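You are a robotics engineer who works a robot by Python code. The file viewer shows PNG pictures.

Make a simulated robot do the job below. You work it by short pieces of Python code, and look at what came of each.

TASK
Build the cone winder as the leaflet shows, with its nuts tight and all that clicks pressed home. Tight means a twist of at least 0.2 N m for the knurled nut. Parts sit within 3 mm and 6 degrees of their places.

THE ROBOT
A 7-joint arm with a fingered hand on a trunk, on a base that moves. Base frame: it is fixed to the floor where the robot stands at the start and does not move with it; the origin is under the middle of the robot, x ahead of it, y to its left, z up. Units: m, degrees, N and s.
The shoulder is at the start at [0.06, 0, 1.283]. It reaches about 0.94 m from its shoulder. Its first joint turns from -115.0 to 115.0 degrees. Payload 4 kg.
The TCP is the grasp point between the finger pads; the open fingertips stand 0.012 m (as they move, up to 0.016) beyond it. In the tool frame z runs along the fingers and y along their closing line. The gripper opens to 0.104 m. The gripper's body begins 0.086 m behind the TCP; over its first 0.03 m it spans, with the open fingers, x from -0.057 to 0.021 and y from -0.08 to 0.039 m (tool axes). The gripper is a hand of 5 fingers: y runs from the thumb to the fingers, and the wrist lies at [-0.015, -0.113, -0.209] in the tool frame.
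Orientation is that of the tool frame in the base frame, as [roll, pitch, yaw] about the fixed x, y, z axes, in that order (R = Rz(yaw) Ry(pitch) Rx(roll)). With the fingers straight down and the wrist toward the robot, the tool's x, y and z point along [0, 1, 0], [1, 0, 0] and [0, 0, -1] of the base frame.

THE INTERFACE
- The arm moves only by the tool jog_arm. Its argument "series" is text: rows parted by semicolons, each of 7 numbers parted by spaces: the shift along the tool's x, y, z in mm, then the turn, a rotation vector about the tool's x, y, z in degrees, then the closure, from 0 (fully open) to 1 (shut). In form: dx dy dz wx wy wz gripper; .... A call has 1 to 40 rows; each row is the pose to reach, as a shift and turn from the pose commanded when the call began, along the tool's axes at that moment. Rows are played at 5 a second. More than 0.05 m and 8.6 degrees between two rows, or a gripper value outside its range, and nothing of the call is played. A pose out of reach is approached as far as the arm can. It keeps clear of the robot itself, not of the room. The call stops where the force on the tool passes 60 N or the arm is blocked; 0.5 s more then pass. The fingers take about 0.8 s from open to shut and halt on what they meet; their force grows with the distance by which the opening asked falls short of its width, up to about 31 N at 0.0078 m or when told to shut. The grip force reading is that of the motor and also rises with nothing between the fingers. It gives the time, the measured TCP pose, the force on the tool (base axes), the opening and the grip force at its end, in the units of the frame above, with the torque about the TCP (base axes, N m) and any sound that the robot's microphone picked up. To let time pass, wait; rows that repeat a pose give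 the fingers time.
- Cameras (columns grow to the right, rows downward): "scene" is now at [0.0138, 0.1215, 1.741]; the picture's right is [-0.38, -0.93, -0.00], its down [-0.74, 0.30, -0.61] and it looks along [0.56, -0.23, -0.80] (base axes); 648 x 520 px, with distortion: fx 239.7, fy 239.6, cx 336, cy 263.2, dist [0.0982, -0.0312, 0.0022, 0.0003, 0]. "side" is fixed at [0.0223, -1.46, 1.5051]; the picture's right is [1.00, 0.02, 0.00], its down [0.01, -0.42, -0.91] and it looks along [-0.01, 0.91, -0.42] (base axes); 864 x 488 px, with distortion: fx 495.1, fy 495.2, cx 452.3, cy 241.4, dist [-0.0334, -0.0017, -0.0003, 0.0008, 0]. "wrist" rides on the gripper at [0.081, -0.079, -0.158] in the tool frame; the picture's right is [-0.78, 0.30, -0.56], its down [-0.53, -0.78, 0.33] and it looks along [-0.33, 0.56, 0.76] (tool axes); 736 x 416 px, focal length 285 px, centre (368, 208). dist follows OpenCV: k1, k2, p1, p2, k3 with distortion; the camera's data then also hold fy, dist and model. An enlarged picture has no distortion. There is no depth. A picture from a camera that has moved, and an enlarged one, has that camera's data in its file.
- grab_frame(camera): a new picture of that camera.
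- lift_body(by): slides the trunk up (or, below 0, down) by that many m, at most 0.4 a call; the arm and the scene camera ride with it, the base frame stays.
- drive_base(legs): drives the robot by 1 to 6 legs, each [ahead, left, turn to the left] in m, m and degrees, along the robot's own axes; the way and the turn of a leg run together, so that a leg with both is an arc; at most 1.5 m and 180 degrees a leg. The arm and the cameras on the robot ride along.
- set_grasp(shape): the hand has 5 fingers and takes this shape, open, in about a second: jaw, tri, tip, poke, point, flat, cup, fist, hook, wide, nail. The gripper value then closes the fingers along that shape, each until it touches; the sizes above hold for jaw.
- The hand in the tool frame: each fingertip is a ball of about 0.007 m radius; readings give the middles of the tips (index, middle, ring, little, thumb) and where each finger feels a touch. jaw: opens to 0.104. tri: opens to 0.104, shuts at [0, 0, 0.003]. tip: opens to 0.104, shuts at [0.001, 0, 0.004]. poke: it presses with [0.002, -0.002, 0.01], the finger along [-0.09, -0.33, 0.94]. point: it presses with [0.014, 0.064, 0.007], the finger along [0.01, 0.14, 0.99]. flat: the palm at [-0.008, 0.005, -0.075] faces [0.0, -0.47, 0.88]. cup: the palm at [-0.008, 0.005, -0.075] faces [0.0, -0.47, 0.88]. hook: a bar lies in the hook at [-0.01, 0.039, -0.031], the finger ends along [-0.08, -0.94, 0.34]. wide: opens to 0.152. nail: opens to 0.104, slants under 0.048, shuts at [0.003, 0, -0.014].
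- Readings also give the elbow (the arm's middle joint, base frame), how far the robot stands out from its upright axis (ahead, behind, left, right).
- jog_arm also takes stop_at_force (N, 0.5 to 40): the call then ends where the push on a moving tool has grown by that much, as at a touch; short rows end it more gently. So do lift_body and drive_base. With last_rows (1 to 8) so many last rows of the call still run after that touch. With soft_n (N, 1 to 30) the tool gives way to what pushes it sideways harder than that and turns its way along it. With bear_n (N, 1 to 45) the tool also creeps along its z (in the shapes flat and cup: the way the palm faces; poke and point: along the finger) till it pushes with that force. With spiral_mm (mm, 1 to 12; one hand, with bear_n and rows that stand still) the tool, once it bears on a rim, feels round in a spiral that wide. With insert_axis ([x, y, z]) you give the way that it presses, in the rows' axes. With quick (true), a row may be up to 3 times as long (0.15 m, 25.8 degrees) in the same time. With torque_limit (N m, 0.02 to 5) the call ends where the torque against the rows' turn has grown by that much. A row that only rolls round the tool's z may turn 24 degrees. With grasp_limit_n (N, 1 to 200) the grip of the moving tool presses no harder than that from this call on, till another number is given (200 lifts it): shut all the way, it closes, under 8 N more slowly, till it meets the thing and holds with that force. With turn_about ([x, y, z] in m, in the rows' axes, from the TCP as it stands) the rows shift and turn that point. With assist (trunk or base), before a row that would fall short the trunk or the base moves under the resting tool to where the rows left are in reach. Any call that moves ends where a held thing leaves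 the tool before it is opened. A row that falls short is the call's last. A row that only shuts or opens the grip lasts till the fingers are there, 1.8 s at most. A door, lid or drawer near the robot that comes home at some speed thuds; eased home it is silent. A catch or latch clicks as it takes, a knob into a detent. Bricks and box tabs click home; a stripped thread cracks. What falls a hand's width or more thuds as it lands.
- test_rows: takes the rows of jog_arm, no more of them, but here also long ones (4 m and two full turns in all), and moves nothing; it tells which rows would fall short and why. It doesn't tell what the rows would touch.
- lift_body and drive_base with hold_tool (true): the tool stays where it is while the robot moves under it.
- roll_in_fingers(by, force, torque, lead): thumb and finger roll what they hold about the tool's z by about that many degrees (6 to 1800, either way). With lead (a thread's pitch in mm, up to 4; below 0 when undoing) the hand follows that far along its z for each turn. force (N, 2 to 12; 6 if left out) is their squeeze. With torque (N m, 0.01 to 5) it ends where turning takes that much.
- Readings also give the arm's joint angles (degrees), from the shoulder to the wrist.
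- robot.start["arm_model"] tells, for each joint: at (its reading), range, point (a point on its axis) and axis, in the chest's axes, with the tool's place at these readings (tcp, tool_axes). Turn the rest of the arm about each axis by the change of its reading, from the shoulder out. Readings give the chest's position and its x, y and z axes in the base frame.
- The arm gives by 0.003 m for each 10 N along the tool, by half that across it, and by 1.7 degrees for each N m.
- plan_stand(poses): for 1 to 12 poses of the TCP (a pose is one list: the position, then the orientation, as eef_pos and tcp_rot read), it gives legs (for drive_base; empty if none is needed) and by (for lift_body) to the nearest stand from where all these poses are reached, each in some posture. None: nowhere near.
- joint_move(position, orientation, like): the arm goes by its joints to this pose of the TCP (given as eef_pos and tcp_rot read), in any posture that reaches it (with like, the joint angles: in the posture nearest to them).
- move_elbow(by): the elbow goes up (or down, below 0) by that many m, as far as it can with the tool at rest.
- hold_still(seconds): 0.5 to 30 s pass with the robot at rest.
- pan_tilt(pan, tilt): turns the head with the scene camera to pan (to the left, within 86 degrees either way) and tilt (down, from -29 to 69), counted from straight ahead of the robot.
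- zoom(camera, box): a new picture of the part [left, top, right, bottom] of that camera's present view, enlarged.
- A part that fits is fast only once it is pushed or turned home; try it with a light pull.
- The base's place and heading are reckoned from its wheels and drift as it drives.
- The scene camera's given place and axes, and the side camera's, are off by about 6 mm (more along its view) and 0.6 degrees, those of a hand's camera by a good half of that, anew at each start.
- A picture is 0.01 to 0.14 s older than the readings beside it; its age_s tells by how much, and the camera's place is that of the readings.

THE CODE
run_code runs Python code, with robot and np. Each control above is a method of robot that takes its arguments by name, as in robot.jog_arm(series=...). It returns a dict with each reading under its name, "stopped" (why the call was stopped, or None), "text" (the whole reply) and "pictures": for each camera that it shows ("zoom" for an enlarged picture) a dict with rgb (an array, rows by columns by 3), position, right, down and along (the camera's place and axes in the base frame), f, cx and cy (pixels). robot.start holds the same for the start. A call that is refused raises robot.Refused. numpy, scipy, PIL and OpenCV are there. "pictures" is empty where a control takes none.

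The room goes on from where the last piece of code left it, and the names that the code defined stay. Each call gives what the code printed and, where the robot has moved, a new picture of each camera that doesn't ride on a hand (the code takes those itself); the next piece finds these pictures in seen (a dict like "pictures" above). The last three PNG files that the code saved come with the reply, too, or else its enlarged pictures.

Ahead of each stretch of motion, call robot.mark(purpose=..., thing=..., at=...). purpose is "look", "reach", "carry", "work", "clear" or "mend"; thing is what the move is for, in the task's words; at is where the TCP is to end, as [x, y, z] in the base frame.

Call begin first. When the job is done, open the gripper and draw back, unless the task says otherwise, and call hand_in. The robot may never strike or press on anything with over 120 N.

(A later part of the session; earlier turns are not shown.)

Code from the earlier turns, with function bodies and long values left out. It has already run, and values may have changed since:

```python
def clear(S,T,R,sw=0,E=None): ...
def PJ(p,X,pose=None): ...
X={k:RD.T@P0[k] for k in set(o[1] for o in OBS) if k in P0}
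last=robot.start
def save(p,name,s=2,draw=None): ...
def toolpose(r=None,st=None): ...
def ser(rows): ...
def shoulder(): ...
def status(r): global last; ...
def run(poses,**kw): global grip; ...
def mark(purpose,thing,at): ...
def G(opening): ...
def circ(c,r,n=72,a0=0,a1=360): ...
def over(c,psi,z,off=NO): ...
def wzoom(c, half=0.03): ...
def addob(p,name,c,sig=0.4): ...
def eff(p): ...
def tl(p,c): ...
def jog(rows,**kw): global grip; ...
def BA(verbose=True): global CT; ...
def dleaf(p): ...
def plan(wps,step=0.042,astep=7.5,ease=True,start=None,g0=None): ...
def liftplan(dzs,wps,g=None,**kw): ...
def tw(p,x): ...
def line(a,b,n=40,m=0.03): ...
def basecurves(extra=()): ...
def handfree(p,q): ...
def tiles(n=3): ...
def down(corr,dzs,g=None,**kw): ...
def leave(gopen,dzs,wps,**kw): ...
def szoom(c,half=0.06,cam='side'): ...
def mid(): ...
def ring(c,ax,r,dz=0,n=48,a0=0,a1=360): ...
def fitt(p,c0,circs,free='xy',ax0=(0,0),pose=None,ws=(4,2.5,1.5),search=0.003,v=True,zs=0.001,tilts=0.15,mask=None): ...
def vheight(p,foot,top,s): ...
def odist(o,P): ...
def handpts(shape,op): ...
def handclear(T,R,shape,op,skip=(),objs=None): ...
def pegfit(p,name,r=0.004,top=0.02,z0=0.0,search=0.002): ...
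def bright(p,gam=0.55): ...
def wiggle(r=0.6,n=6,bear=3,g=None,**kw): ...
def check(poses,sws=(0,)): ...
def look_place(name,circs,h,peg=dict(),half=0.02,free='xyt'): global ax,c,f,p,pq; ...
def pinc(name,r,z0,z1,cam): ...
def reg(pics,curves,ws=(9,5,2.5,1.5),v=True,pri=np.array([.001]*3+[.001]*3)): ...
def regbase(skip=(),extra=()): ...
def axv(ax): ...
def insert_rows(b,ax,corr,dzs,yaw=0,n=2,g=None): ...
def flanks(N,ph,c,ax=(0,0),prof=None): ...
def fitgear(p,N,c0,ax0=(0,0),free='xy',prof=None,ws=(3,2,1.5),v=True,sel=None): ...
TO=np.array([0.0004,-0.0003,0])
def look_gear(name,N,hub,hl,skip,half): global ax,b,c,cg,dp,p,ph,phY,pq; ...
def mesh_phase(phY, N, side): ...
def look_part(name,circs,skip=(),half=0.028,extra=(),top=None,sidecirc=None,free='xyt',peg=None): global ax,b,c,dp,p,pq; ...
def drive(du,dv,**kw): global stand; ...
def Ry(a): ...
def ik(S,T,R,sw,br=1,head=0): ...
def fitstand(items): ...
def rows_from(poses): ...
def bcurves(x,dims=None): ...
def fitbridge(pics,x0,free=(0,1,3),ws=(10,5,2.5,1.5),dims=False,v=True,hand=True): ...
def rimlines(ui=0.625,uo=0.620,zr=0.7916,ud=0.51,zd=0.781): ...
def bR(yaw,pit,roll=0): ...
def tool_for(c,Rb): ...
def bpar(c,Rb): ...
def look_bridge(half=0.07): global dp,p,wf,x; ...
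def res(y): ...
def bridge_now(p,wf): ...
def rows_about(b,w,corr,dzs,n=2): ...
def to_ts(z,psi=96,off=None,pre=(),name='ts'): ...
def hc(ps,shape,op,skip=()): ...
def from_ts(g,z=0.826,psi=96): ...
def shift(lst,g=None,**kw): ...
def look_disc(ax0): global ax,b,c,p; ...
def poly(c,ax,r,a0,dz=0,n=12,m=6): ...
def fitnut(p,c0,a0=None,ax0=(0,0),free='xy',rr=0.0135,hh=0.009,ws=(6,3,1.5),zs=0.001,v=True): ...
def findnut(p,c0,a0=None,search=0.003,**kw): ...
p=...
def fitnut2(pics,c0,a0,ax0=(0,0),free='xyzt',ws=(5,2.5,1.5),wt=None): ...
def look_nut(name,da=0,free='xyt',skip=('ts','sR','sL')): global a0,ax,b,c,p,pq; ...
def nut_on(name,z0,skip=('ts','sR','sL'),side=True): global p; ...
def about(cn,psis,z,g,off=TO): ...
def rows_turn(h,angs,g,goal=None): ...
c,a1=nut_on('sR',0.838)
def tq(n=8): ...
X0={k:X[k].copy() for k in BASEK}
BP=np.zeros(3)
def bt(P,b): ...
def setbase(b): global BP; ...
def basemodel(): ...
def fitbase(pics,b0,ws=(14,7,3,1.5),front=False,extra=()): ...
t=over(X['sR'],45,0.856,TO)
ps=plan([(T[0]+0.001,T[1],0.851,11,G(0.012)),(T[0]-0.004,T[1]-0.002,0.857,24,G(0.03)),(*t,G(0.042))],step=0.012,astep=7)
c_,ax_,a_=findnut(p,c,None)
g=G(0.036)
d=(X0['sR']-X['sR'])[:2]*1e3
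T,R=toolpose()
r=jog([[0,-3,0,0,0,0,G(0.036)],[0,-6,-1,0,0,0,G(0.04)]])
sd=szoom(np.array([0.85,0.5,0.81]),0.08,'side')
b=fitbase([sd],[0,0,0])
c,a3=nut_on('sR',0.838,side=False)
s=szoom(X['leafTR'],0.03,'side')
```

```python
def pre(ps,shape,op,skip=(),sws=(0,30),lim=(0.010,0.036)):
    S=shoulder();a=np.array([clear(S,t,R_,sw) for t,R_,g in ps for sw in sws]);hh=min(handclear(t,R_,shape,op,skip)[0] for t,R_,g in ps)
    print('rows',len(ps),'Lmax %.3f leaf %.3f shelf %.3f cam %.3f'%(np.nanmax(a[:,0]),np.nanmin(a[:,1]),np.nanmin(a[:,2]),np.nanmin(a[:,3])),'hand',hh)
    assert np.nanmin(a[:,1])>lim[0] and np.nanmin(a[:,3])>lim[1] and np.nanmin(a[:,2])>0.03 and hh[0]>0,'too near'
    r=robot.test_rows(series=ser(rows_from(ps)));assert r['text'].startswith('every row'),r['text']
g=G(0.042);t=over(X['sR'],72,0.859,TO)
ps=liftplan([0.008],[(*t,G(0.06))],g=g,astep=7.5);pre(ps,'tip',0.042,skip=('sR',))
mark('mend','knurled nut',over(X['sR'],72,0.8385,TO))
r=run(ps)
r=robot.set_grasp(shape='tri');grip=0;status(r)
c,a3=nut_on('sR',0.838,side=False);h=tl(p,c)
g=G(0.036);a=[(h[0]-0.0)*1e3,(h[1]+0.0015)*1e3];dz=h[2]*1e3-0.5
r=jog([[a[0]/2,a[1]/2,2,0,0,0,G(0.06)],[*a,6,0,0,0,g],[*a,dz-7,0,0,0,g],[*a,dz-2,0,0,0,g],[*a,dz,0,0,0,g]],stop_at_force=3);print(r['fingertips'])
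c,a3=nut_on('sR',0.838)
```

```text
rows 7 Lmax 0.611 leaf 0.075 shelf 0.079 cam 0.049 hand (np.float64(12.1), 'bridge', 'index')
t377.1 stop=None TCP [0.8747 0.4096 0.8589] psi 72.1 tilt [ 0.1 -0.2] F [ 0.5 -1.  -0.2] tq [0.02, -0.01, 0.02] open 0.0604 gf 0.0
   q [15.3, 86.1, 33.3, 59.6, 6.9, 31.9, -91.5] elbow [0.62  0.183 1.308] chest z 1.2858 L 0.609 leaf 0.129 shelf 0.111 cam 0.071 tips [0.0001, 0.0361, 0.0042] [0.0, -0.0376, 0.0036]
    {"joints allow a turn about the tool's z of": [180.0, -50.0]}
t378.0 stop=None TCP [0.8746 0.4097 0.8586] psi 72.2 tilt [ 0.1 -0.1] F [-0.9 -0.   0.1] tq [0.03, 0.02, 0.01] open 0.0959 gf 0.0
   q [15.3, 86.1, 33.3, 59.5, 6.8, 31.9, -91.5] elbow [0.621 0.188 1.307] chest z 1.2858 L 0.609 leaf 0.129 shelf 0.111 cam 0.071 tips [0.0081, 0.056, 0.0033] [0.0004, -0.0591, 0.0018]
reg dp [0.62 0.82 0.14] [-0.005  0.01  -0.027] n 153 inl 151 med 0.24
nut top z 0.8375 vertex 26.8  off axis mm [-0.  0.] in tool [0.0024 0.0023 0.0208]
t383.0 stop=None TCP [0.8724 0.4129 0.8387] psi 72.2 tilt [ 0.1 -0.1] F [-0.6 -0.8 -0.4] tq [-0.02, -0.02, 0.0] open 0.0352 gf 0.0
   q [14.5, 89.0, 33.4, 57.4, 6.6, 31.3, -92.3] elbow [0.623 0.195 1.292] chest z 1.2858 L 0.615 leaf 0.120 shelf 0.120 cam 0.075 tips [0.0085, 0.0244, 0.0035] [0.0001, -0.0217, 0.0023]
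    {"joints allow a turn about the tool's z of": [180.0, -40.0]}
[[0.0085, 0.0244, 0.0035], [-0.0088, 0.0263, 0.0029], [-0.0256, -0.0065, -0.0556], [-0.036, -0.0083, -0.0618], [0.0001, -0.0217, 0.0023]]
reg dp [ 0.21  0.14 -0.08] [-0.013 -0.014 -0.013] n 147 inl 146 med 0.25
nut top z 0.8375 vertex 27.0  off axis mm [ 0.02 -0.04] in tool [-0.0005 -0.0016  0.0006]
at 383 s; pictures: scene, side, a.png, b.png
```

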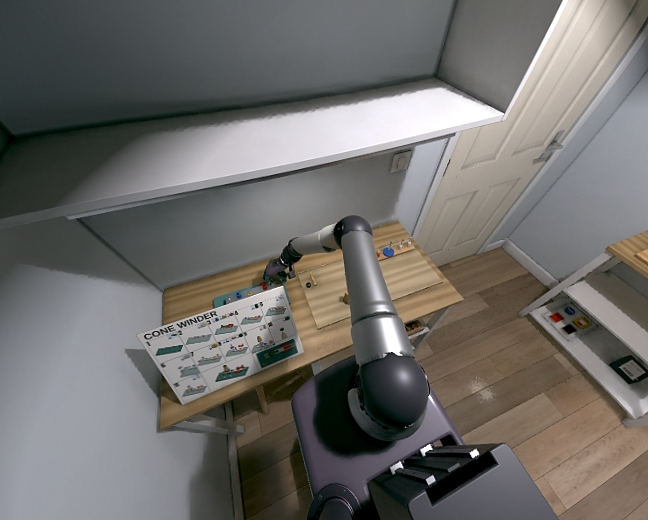

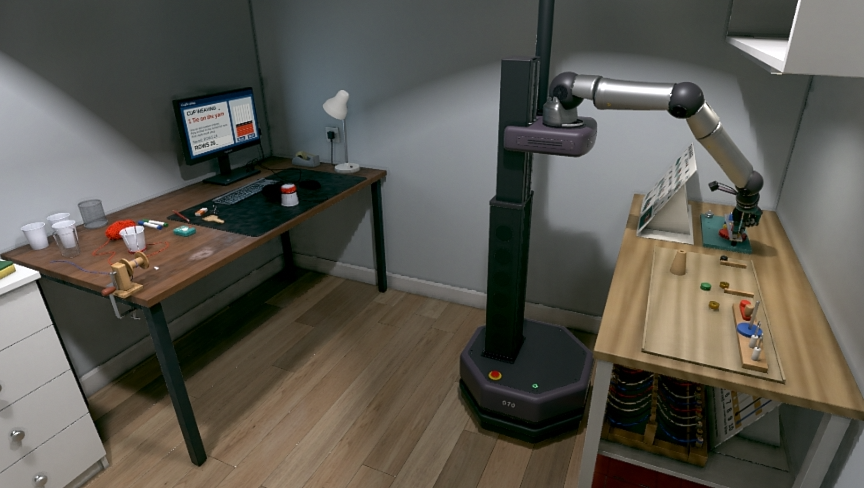

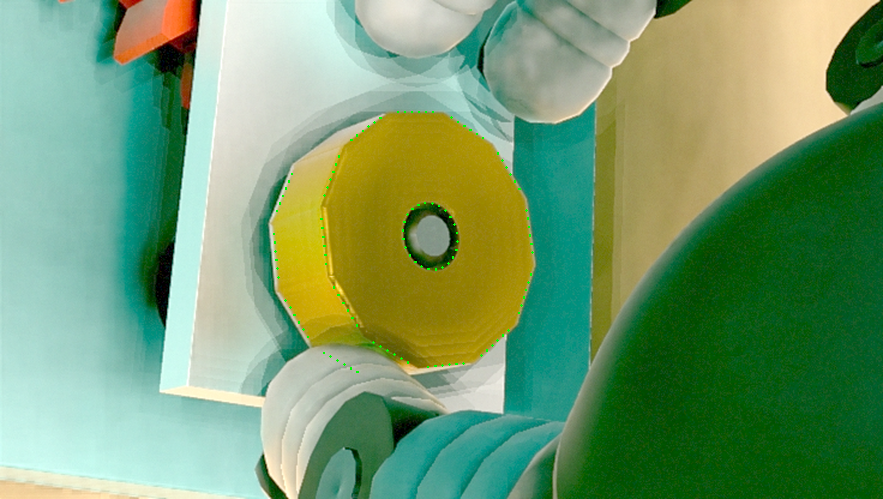

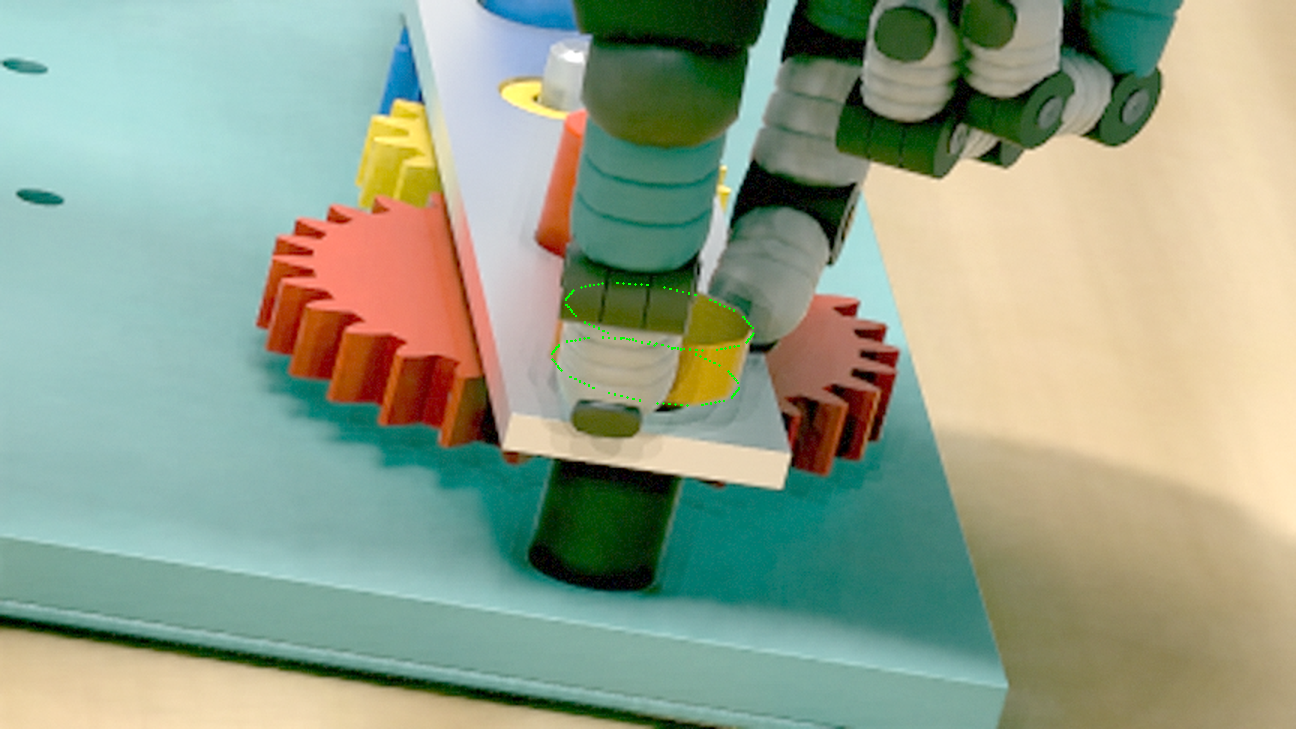

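```python
import inspect
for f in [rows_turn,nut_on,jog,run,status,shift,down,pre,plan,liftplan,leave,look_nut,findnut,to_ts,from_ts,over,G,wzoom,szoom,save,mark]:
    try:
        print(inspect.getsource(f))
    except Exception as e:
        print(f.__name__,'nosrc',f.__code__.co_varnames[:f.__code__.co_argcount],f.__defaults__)
print(grip,last['eef_pos'],last['tcp_rot'])
print(last['text'])
```

```text
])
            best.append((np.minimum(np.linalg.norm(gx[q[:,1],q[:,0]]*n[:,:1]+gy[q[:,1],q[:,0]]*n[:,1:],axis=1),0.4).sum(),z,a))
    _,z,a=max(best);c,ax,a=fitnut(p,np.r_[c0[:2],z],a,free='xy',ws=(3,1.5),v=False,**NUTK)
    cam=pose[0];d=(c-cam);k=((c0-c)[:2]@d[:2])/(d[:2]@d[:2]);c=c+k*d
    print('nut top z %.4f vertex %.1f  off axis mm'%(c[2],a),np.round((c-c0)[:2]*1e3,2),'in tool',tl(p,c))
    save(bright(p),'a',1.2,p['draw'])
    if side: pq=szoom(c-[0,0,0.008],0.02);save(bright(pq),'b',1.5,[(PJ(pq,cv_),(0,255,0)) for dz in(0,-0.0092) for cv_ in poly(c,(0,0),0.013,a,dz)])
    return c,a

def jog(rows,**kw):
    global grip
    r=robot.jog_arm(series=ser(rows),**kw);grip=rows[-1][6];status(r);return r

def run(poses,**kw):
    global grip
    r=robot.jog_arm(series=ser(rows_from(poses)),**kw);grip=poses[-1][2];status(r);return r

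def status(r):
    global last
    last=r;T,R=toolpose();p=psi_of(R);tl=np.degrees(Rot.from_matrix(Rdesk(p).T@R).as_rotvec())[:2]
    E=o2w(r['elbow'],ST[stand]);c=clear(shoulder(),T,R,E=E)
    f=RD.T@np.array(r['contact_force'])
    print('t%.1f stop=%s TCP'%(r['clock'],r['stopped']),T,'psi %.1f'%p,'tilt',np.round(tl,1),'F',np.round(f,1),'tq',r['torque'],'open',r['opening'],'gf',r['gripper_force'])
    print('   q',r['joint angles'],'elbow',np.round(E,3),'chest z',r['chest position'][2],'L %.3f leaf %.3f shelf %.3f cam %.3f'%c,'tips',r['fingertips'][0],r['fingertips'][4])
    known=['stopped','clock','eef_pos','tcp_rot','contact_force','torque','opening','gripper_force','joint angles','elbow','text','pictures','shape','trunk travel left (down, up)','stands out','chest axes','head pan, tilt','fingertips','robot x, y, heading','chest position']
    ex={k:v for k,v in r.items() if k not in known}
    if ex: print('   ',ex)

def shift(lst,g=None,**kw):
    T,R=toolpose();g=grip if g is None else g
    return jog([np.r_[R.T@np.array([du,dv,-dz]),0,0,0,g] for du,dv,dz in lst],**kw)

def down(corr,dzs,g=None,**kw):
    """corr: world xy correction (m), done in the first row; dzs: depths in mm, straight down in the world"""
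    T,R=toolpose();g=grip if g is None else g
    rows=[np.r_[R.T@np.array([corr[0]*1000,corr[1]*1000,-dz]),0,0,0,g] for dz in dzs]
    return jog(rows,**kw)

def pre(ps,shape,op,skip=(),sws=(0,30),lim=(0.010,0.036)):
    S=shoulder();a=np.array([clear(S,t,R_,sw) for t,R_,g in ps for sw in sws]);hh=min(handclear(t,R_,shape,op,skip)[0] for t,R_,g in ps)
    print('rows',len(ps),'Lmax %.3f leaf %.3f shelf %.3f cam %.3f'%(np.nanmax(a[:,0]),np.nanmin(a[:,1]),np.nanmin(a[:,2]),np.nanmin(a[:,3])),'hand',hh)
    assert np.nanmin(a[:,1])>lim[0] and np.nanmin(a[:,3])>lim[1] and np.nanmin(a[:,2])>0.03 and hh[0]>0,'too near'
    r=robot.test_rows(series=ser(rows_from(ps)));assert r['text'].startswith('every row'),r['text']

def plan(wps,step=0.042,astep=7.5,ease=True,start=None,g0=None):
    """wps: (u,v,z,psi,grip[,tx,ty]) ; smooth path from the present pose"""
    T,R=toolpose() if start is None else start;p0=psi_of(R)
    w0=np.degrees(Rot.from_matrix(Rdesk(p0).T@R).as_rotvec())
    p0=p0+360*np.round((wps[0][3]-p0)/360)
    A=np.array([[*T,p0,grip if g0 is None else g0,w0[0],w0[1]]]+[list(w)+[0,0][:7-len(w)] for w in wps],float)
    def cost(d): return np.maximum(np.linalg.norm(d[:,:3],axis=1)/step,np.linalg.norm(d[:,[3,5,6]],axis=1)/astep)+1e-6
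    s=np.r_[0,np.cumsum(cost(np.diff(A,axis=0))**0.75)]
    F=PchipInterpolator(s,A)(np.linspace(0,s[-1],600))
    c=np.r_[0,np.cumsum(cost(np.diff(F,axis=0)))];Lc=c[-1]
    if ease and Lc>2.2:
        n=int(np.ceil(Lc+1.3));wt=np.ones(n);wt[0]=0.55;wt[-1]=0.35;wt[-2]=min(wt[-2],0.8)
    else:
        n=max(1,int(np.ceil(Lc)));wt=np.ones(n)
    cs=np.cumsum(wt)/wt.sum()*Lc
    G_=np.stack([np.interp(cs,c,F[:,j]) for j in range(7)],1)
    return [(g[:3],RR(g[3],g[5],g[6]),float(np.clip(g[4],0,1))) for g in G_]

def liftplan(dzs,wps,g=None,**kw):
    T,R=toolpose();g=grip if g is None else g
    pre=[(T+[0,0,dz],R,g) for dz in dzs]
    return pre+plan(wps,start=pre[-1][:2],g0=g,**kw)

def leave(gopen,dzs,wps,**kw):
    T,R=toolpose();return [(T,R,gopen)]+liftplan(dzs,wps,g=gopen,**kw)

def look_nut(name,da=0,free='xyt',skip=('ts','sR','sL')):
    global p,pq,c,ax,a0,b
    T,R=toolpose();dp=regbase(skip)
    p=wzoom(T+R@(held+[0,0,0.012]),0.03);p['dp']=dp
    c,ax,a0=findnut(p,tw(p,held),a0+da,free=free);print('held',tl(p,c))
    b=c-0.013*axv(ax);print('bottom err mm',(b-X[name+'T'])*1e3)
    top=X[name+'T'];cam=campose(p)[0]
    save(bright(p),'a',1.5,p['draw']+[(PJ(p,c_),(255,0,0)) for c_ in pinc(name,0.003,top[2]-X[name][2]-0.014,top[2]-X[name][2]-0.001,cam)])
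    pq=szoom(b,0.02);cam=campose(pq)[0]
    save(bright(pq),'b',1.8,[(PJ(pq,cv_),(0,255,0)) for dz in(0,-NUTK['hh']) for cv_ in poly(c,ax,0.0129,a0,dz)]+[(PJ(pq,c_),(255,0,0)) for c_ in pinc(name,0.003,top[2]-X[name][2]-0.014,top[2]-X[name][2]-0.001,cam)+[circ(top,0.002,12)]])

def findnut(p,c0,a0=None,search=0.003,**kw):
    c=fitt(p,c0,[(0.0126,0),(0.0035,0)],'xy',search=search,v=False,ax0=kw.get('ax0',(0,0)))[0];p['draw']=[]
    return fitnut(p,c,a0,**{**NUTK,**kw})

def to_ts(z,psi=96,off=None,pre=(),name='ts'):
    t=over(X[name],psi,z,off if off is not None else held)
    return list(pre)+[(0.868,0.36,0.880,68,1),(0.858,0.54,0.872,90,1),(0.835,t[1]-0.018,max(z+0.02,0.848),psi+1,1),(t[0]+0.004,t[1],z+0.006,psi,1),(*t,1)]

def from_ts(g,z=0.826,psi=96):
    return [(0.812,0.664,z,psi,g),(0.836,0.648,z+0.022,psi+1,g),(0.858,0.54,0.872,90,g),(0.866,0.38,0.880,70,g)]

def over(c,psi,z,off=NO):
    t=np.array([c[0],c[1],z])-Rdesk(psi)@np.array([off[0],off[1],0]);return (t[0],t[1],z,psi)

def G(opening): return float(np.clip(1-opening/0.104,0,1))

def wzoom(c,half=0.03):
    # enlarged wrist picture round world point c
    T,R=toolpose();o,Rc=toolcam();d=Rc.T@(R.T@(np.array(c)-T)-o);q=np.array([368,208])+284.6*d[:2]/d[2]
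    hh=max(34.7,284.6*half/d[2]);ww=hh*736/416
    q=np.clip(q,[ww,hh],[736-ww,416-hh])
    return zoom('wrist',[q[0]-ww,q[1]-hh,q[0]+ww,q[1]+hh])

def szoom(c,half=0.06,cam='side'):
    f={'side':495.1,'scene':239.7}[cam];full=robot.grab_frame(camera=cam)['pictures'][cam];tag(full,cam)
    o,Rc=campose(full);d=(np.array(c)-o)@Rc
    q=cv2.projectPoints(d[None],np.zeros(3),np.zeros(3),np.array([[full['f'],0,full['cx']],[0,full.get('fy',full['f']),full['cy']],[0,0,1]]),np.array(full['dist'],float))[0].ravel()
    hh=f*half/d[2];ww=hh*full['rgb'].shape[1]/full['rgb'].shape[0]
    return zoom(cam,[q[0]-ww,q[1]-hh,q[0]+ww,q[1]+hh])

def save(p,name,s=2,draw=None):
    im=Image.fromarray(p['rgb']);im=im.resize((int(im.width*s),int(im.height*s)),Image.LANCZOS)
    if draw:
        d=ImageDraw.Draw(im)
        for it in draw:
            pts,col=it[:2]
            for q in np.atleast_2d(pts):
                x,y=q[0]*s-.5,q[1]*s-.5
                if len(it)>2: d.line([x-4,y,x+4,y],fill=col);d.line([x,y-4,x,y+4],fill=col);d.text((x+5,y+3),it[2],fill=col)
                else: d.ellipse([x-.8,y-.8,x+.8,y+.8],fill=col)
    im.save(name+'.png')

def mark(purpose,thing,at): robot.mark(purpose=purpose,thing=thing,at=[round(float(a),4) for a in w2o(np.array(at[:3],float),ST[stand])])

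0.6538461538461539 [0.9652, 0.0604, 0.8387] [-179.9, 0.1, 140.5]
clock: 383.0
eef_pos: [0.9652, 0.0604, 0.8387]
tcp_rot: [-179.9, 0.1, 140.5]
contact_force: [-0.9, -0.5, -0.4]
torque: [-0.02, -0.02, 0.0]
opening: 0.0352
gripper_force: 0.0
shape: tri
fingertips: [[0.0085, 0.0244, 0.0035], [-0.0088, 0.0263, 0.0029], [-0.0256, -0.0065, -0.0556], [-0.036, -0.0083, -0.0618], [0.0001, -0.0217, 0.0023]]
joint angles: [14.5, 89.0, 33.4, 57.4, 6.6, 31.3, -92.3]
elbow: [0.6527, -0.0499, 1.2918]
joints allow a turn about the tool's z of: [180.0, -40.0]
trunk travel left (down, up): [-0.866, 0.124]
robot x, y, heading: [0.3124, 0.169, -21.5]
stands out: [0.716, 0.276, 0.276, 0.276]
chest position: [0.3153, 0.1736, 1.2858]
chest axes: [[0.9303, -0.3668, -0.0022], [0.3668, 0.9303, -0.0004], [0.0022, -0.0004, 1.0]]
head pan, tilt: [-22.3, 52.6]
at 383 s; pictures: none, as the robot has not moved
```

```python
c,a0=nut_on('sR',0.8375,True)
sd=szoom(np.array([0.85,0.5,0.81]),0.1,'side');save(bright(sd),'c',1.5)
```

```text
Traceback (most recent call last):
  File "code152", line 1, in <module>
    c,a0=nut_on('sR',0.8375,True)
         ~~~~~~^^^^^^^^^^^^^^^^^^
  File "code139", line 4, in nut_on
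    dp=regbase(skip);c0=np.r_[X[name][:2],z0];p=wzoom(c0,0.025);p['dp']=dp;pose=campose(p)
  File "code56", line 29, in regbase
    return reg(ts_,basecurves([c_ for k,v in PINS.items() if k not in skip for c_ in pinc(k,*v,cam)]+list(extra)))
                                                             ^^^^^^^^^^^^^
TypeError: argument of type 'bool' is not iterable
at 383 s; pictures: 810_zoom.png, 811_zoom.png, 812_zoom.png
```

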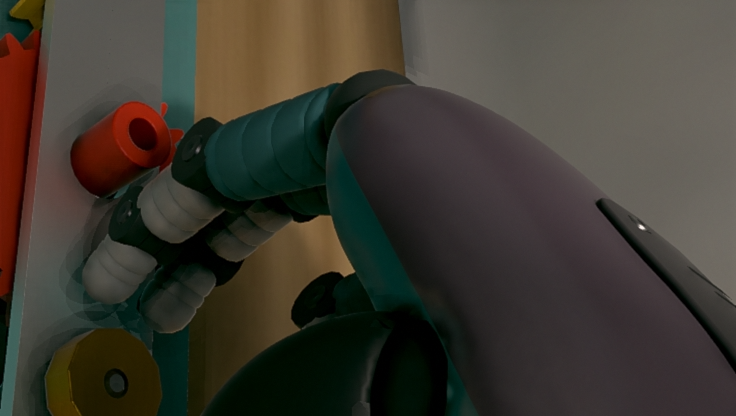

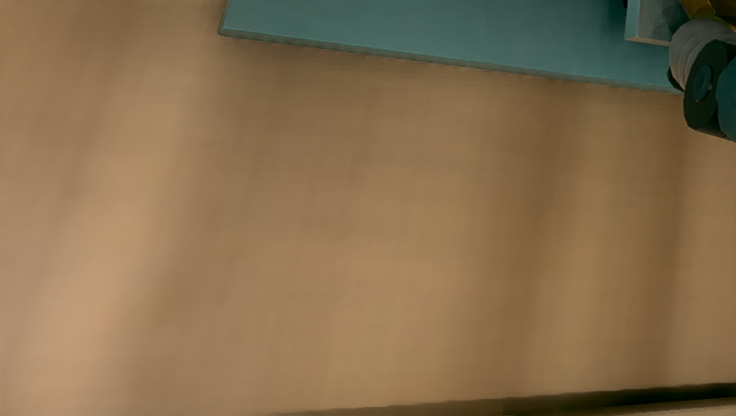

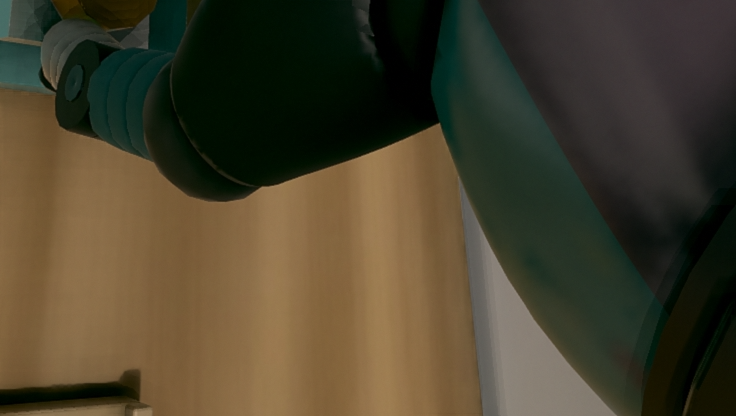

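```python
c,a0=nut_on('sR',0.8375)
sd=szoom(np.array([0.85,0.5,0.81]),0.1,'side');save(bright(sd),'c',1.5)
h=tl(p,c);print(h)
```

```text
reg dp [ 0.21  0.14 -0.08] [-0.014 -0.014 -0.012] n 147 inl 146 med 0.25
nut top z 0.8375 vertex 27.0  off axis mm [ 0.01 -0.03] in tool [-0.0005 -0.0016  0.0006]
[-0.0005 -0.0016  0.0006]
at 383 s; pictures: a.png, b.png, c.png
```

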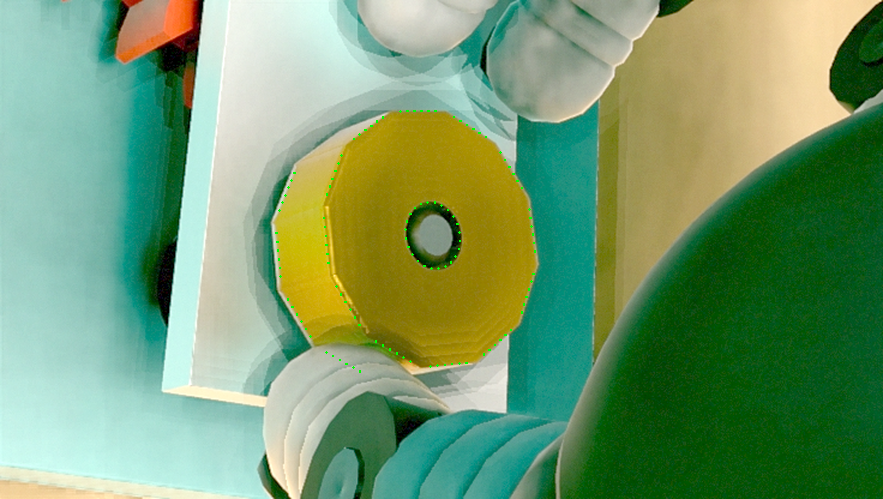

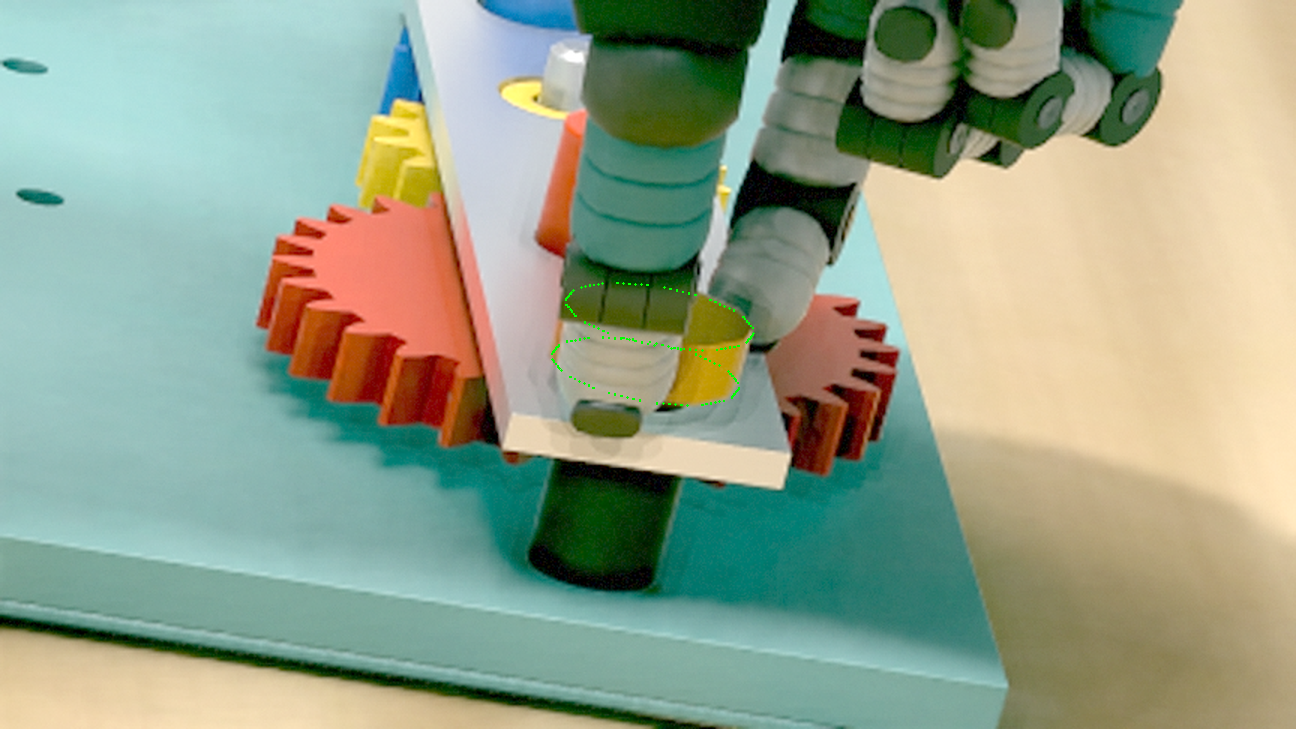

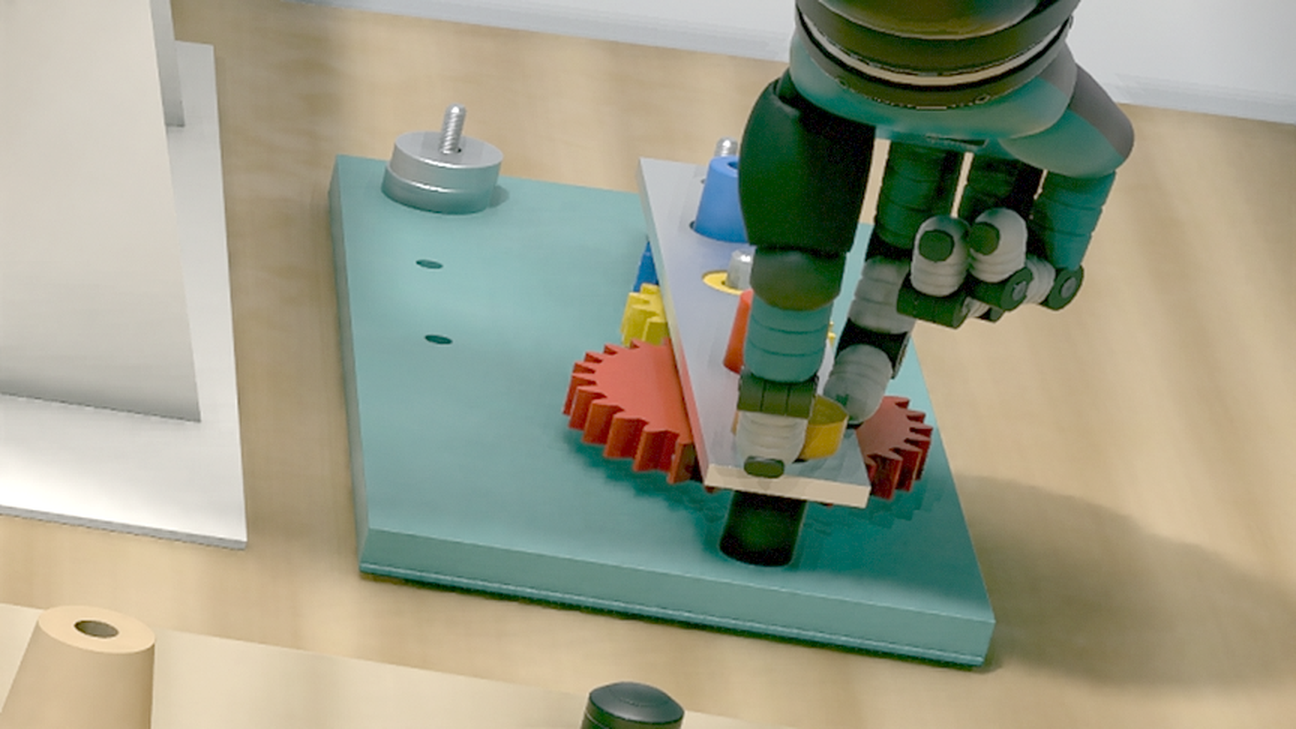

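```python
T,R=toolpose()
mark('reach','knurled nut',T+R@np.array([-0.0005,-0.0025,0.0007]))
r=jog([[-0.5,-2.5,0.7,0,0,0,grip],[-0.5,-2.5,0.7,0,0,0,1]],grasp_limit_n=18)
print(r['fingertips']);print(r['text'][-400:])
c,a0=nut_on('sR',0.8375);h=tl(p,c)
```

```text
t384.6 stop=None TCP [0.872  0.4108 0.8381] psi 72.2 tilt [ 0.1 -0.1] F [0.6 0.8 0.1] tq [0.04, -0.01, -0.01] open 0.0185 gf 12.9
   q [14.8, 89.1, 33.5, 57.3, 6.6, 31.4, -92.5] elbow [0.621 0.19  1.292] chest z 1.2858 L 0.614 leaf 0.121 shelf 0.121 cam 0.076 tips [0.0102, 0.0147, 0.0041] [0.0001, -0.0178, 0.003]
    {'touch': [[0.0067, 0.0111, 0.0043], [-0.0073, 0.0105, 0.0023], None, None, [0.0016, -0.0128, 0.003]], "joints allow a turn about the tool's z of": [180.0, -40.0]}
[[0.0102, 0.0147, 0.0041], [-0.0083, 0.0153, 0.003], [-0.0253, -0.0074, -0.0583], [-0.0364, -0.0077, -0.0633], [0.0001, -0.0178, 0.003]]
6, 31.4, -92.5]
elbow: [0.6495, -0.0536, 1.2923]
joints allow a turn about the tool's z of: [180.0, -40.0]
trunk travel left (down, up): [-0.866, 0.124]
robot x, y, heading: [0.3124, 0.169, -21.5]
stands out: [0.716, 0.276, 0.276, 0.276]
chest position: [0.3153, 0.1737, 1.2858]
chest axes: [[0.9303, -0.3668, -0.0023], [0.3668, 0.9303, -0.0005], [0.0023, -0.0004, 1.0]]
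head pan, tilt: [-22.3, 52.6]
reg dp [ 0.08  0.05 -1.2 ] [-0.011 -0.01  -0.028] n 145 inl 144 med 0.25
nut top z 0.8374 vertex 26.5  off axis mm [-0.02  0.04] in tool [ 0.0002  0.0005 -0.0002]
at 385 s; pictures: scene, side, a.png, b.png
```

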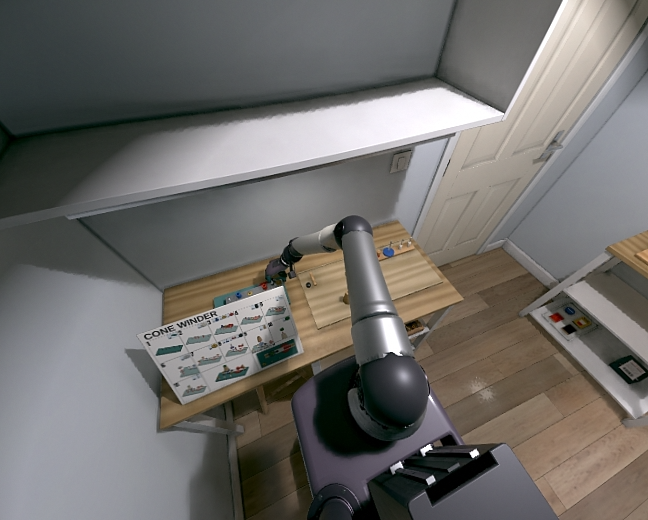

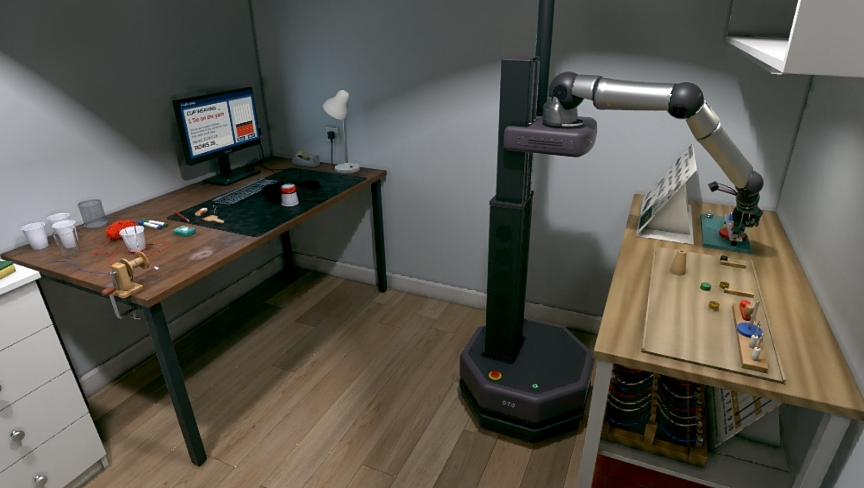

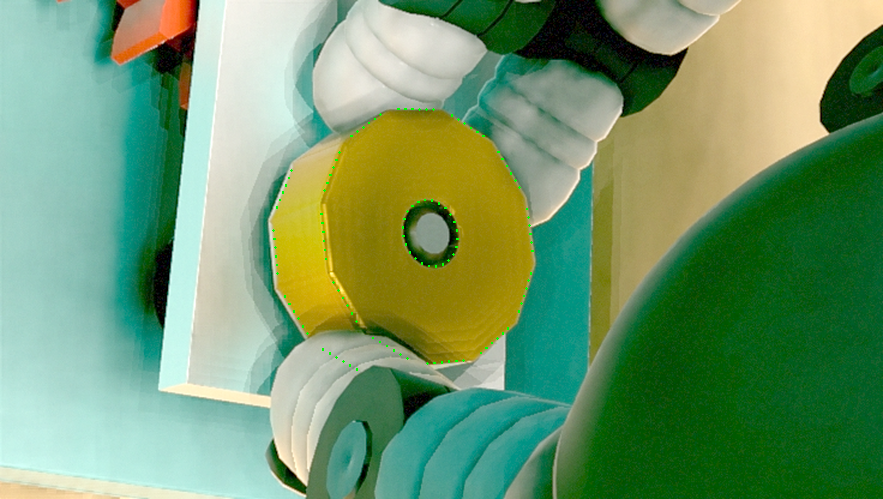

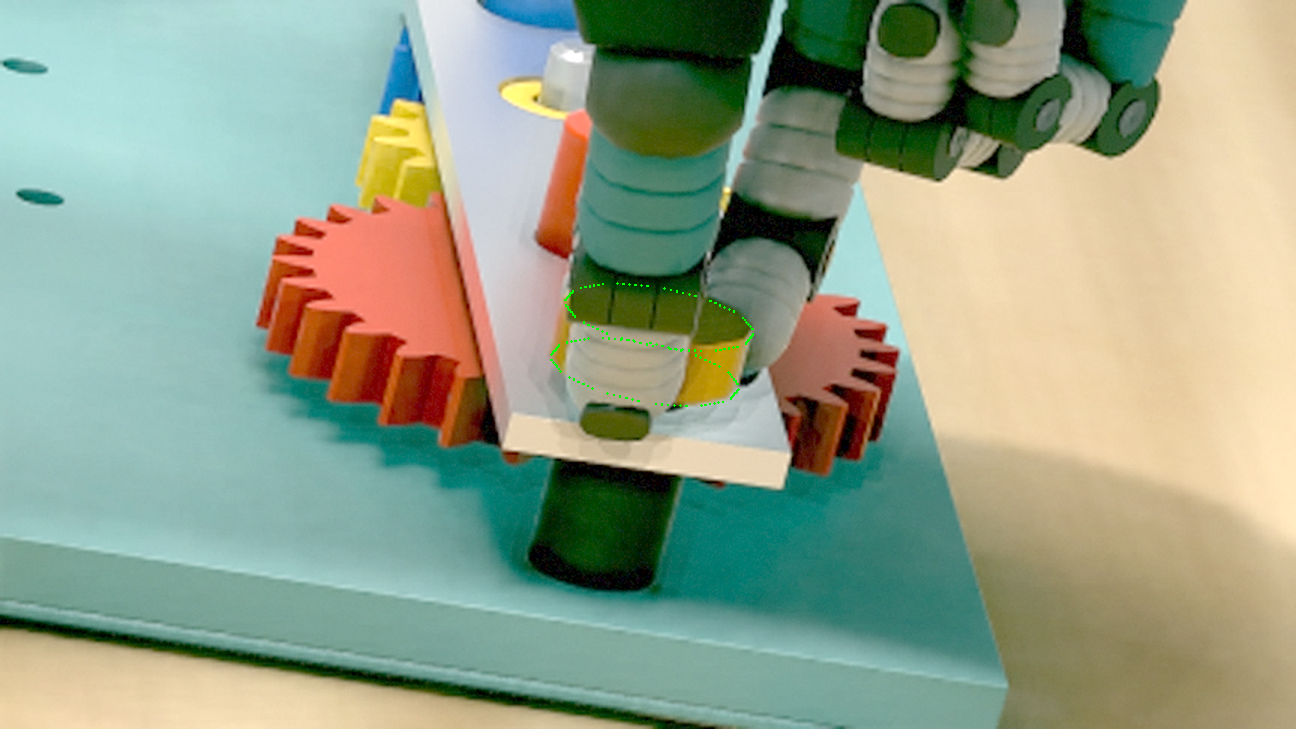

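```python
T,R=toolpose()
mark('work','knurled nut',T)
r=jog(rows_turn(h,[4,8,12,16],1),torque_limit=0.3,grasp_limit_n=22)
print(r['fingertips'],r.get('touch'))
c,a0=nut_on('sR',0.8375);h=tl(p,c)
```

```text
t386.3 stop=None TCP [0.8708 0.4117 0.8367] psi 56.3 tilt [0.  0.2] F [-2.4  3.   0.3] tq [0.02, -0.05, 0.12] open 0.0153 gf 22.0
   q [15.3, 86.1, 32.0, 66.1, 11.3, 16.3, -83.2] elbow [0.62  0.186 1.311] chest z 1.2858 L 0.588 leaf 0.098 shelf 0.111 cam 0.054 tips [0.009, 0.012, 0.004] [-0.0011, -0.0166, 0.0023]
    {'touch': [[0.0071, 0.0091, 0.0041], [-0.0079, 0.011, 0.0041], None, None, [-0.0018, -0.0111, 0.002]], "joints allow a turn about the tool's z of": [160.0, -60.0]}
[[0.009, 0.012, 0.004], [-0.0094, 0.015, 0.0043], [-0.0243, -0.0038, -0.066], [-0.0379, -0.0054, -0.0713], [-0.0011, -0.0166, 0.0023]] [[0.0071, 0.0091, 0.0041], [-0.0079, 0.011, 0.0041], None, None, [-0.0018, -0.0111, 0.002]]
reg dp [1.15 1.19 0.08] [-0.01   0.005 -0.014] n 164 inl 163 med 0.24
nut top z 0.8375 vertex 27.7  off axis mm [ 0.02 -0.13] in tool [-0.0016  0.0004 -0.0002]
at 386 s; pictures: scene, side, a.png, b.png
```

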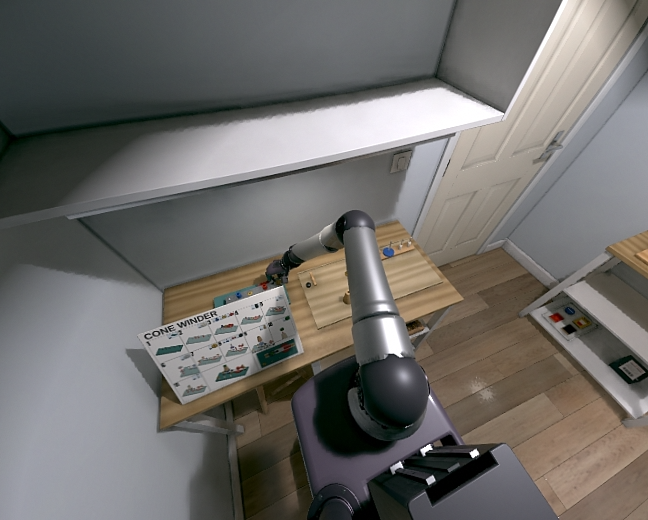

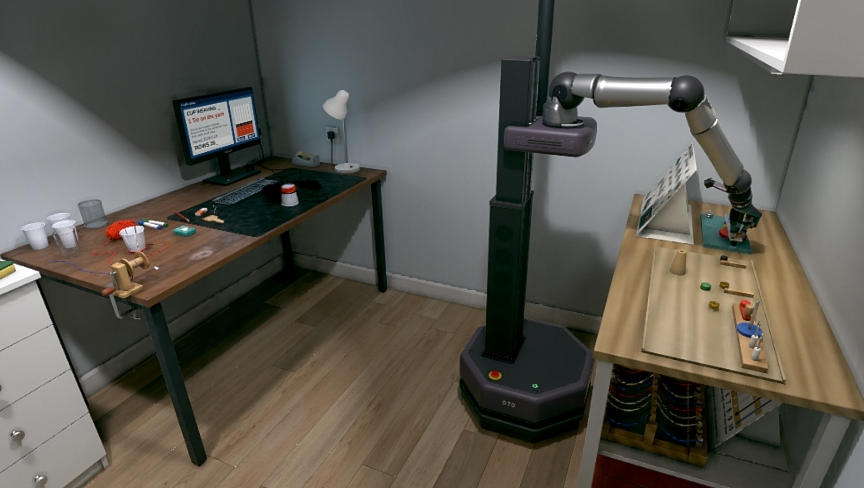

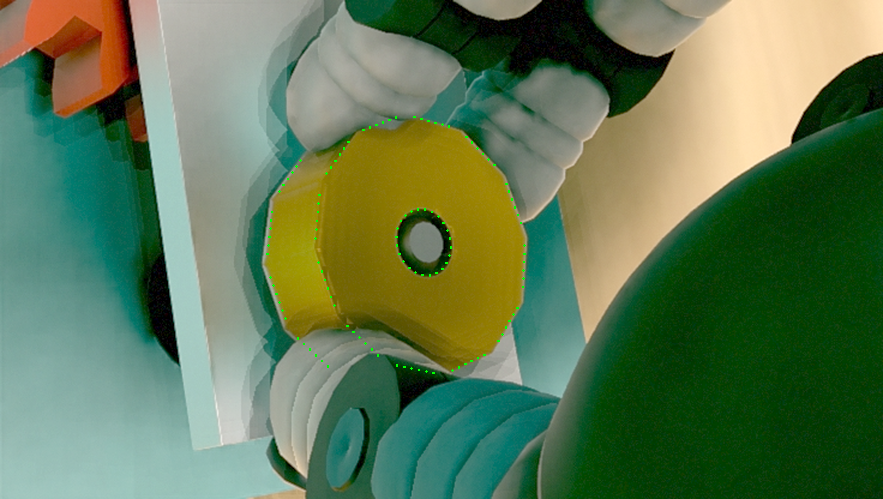

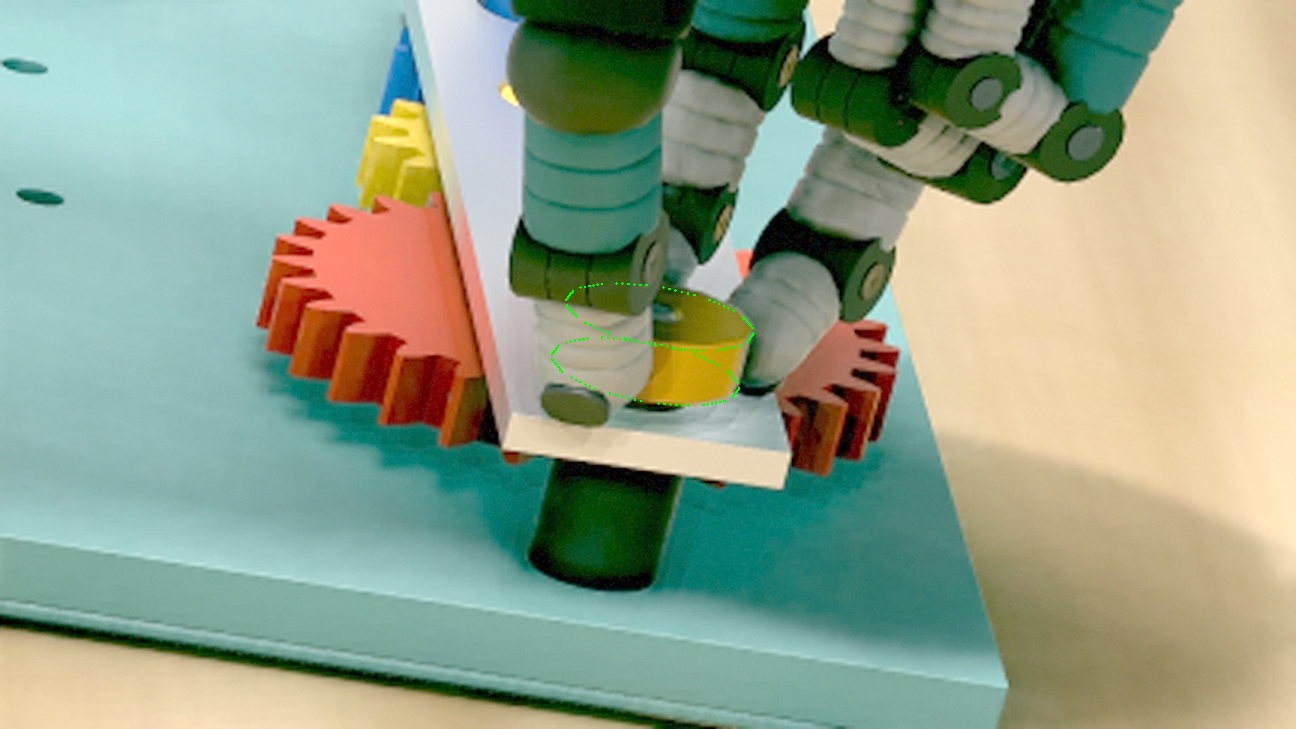

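```python
r=jog(rows_turn(h,[4,8,12,16],1,goal=[0,0.0005,h[2]]),torque_limit=0.2,grasp_limit_n=25)
print(r['fingertips'],r.get('touch'))
c,a0=nut_on('sR',0.8375);h=tl(p,c)
```

```text
t387.6 stop=None TCP [0.8729 0.4106 0.837 ] psi 40.5 tilt [-0.1  0.1] F [-3.7  0.9 -1.2] tq [0.09, -0.02, 0.14] open 0.0108 gf 25.1
   q [13.9, 83.8, 29.9, 72.3, 17.4, 2.5, -73.8] elbow [0.621 0.196 1.326] chest z 1.2852 L 0.568 leaf 0.071 shelf 0.101 cam 0.053 tips [0.0081, 0.01, 0.0029] [0.0011, -0.0127, 0.0012]
    {'touch': [[0.0081, 0.01, 0.0035], [-0.0083, 0.0097, 0.0033], None, None, [0.0012, -0.0103, 0.0021]], "joints allow a turn about the tool's z of": [150.0, -70.0]}
[[0.0081, 0.01, 0.0029], [-0.01, 0.0091, 0.0022], [-0.0243, -0.0038, -0.066], [-0.0379, -0.0054, -0.0713], [0.0011, -0.0127, 0.0012]] [[0.0081, 0.01, 0.0035], [-0.0083, 0.0097, 0.0033], None, None, [0.0012, -0.0103, 0.0021]]
reg dp [ 0.34 -0.12 -1.57] [-0.025 -0.048  0.037] n 121 inl 94 med 0.33
nut top z 0.8328 vertex 20.5  off axis mm [-0.   -0.02] in tool [0.0018 0.002  0.0073]
at 388 s; pictures: scene, side, a.png, b.png
```

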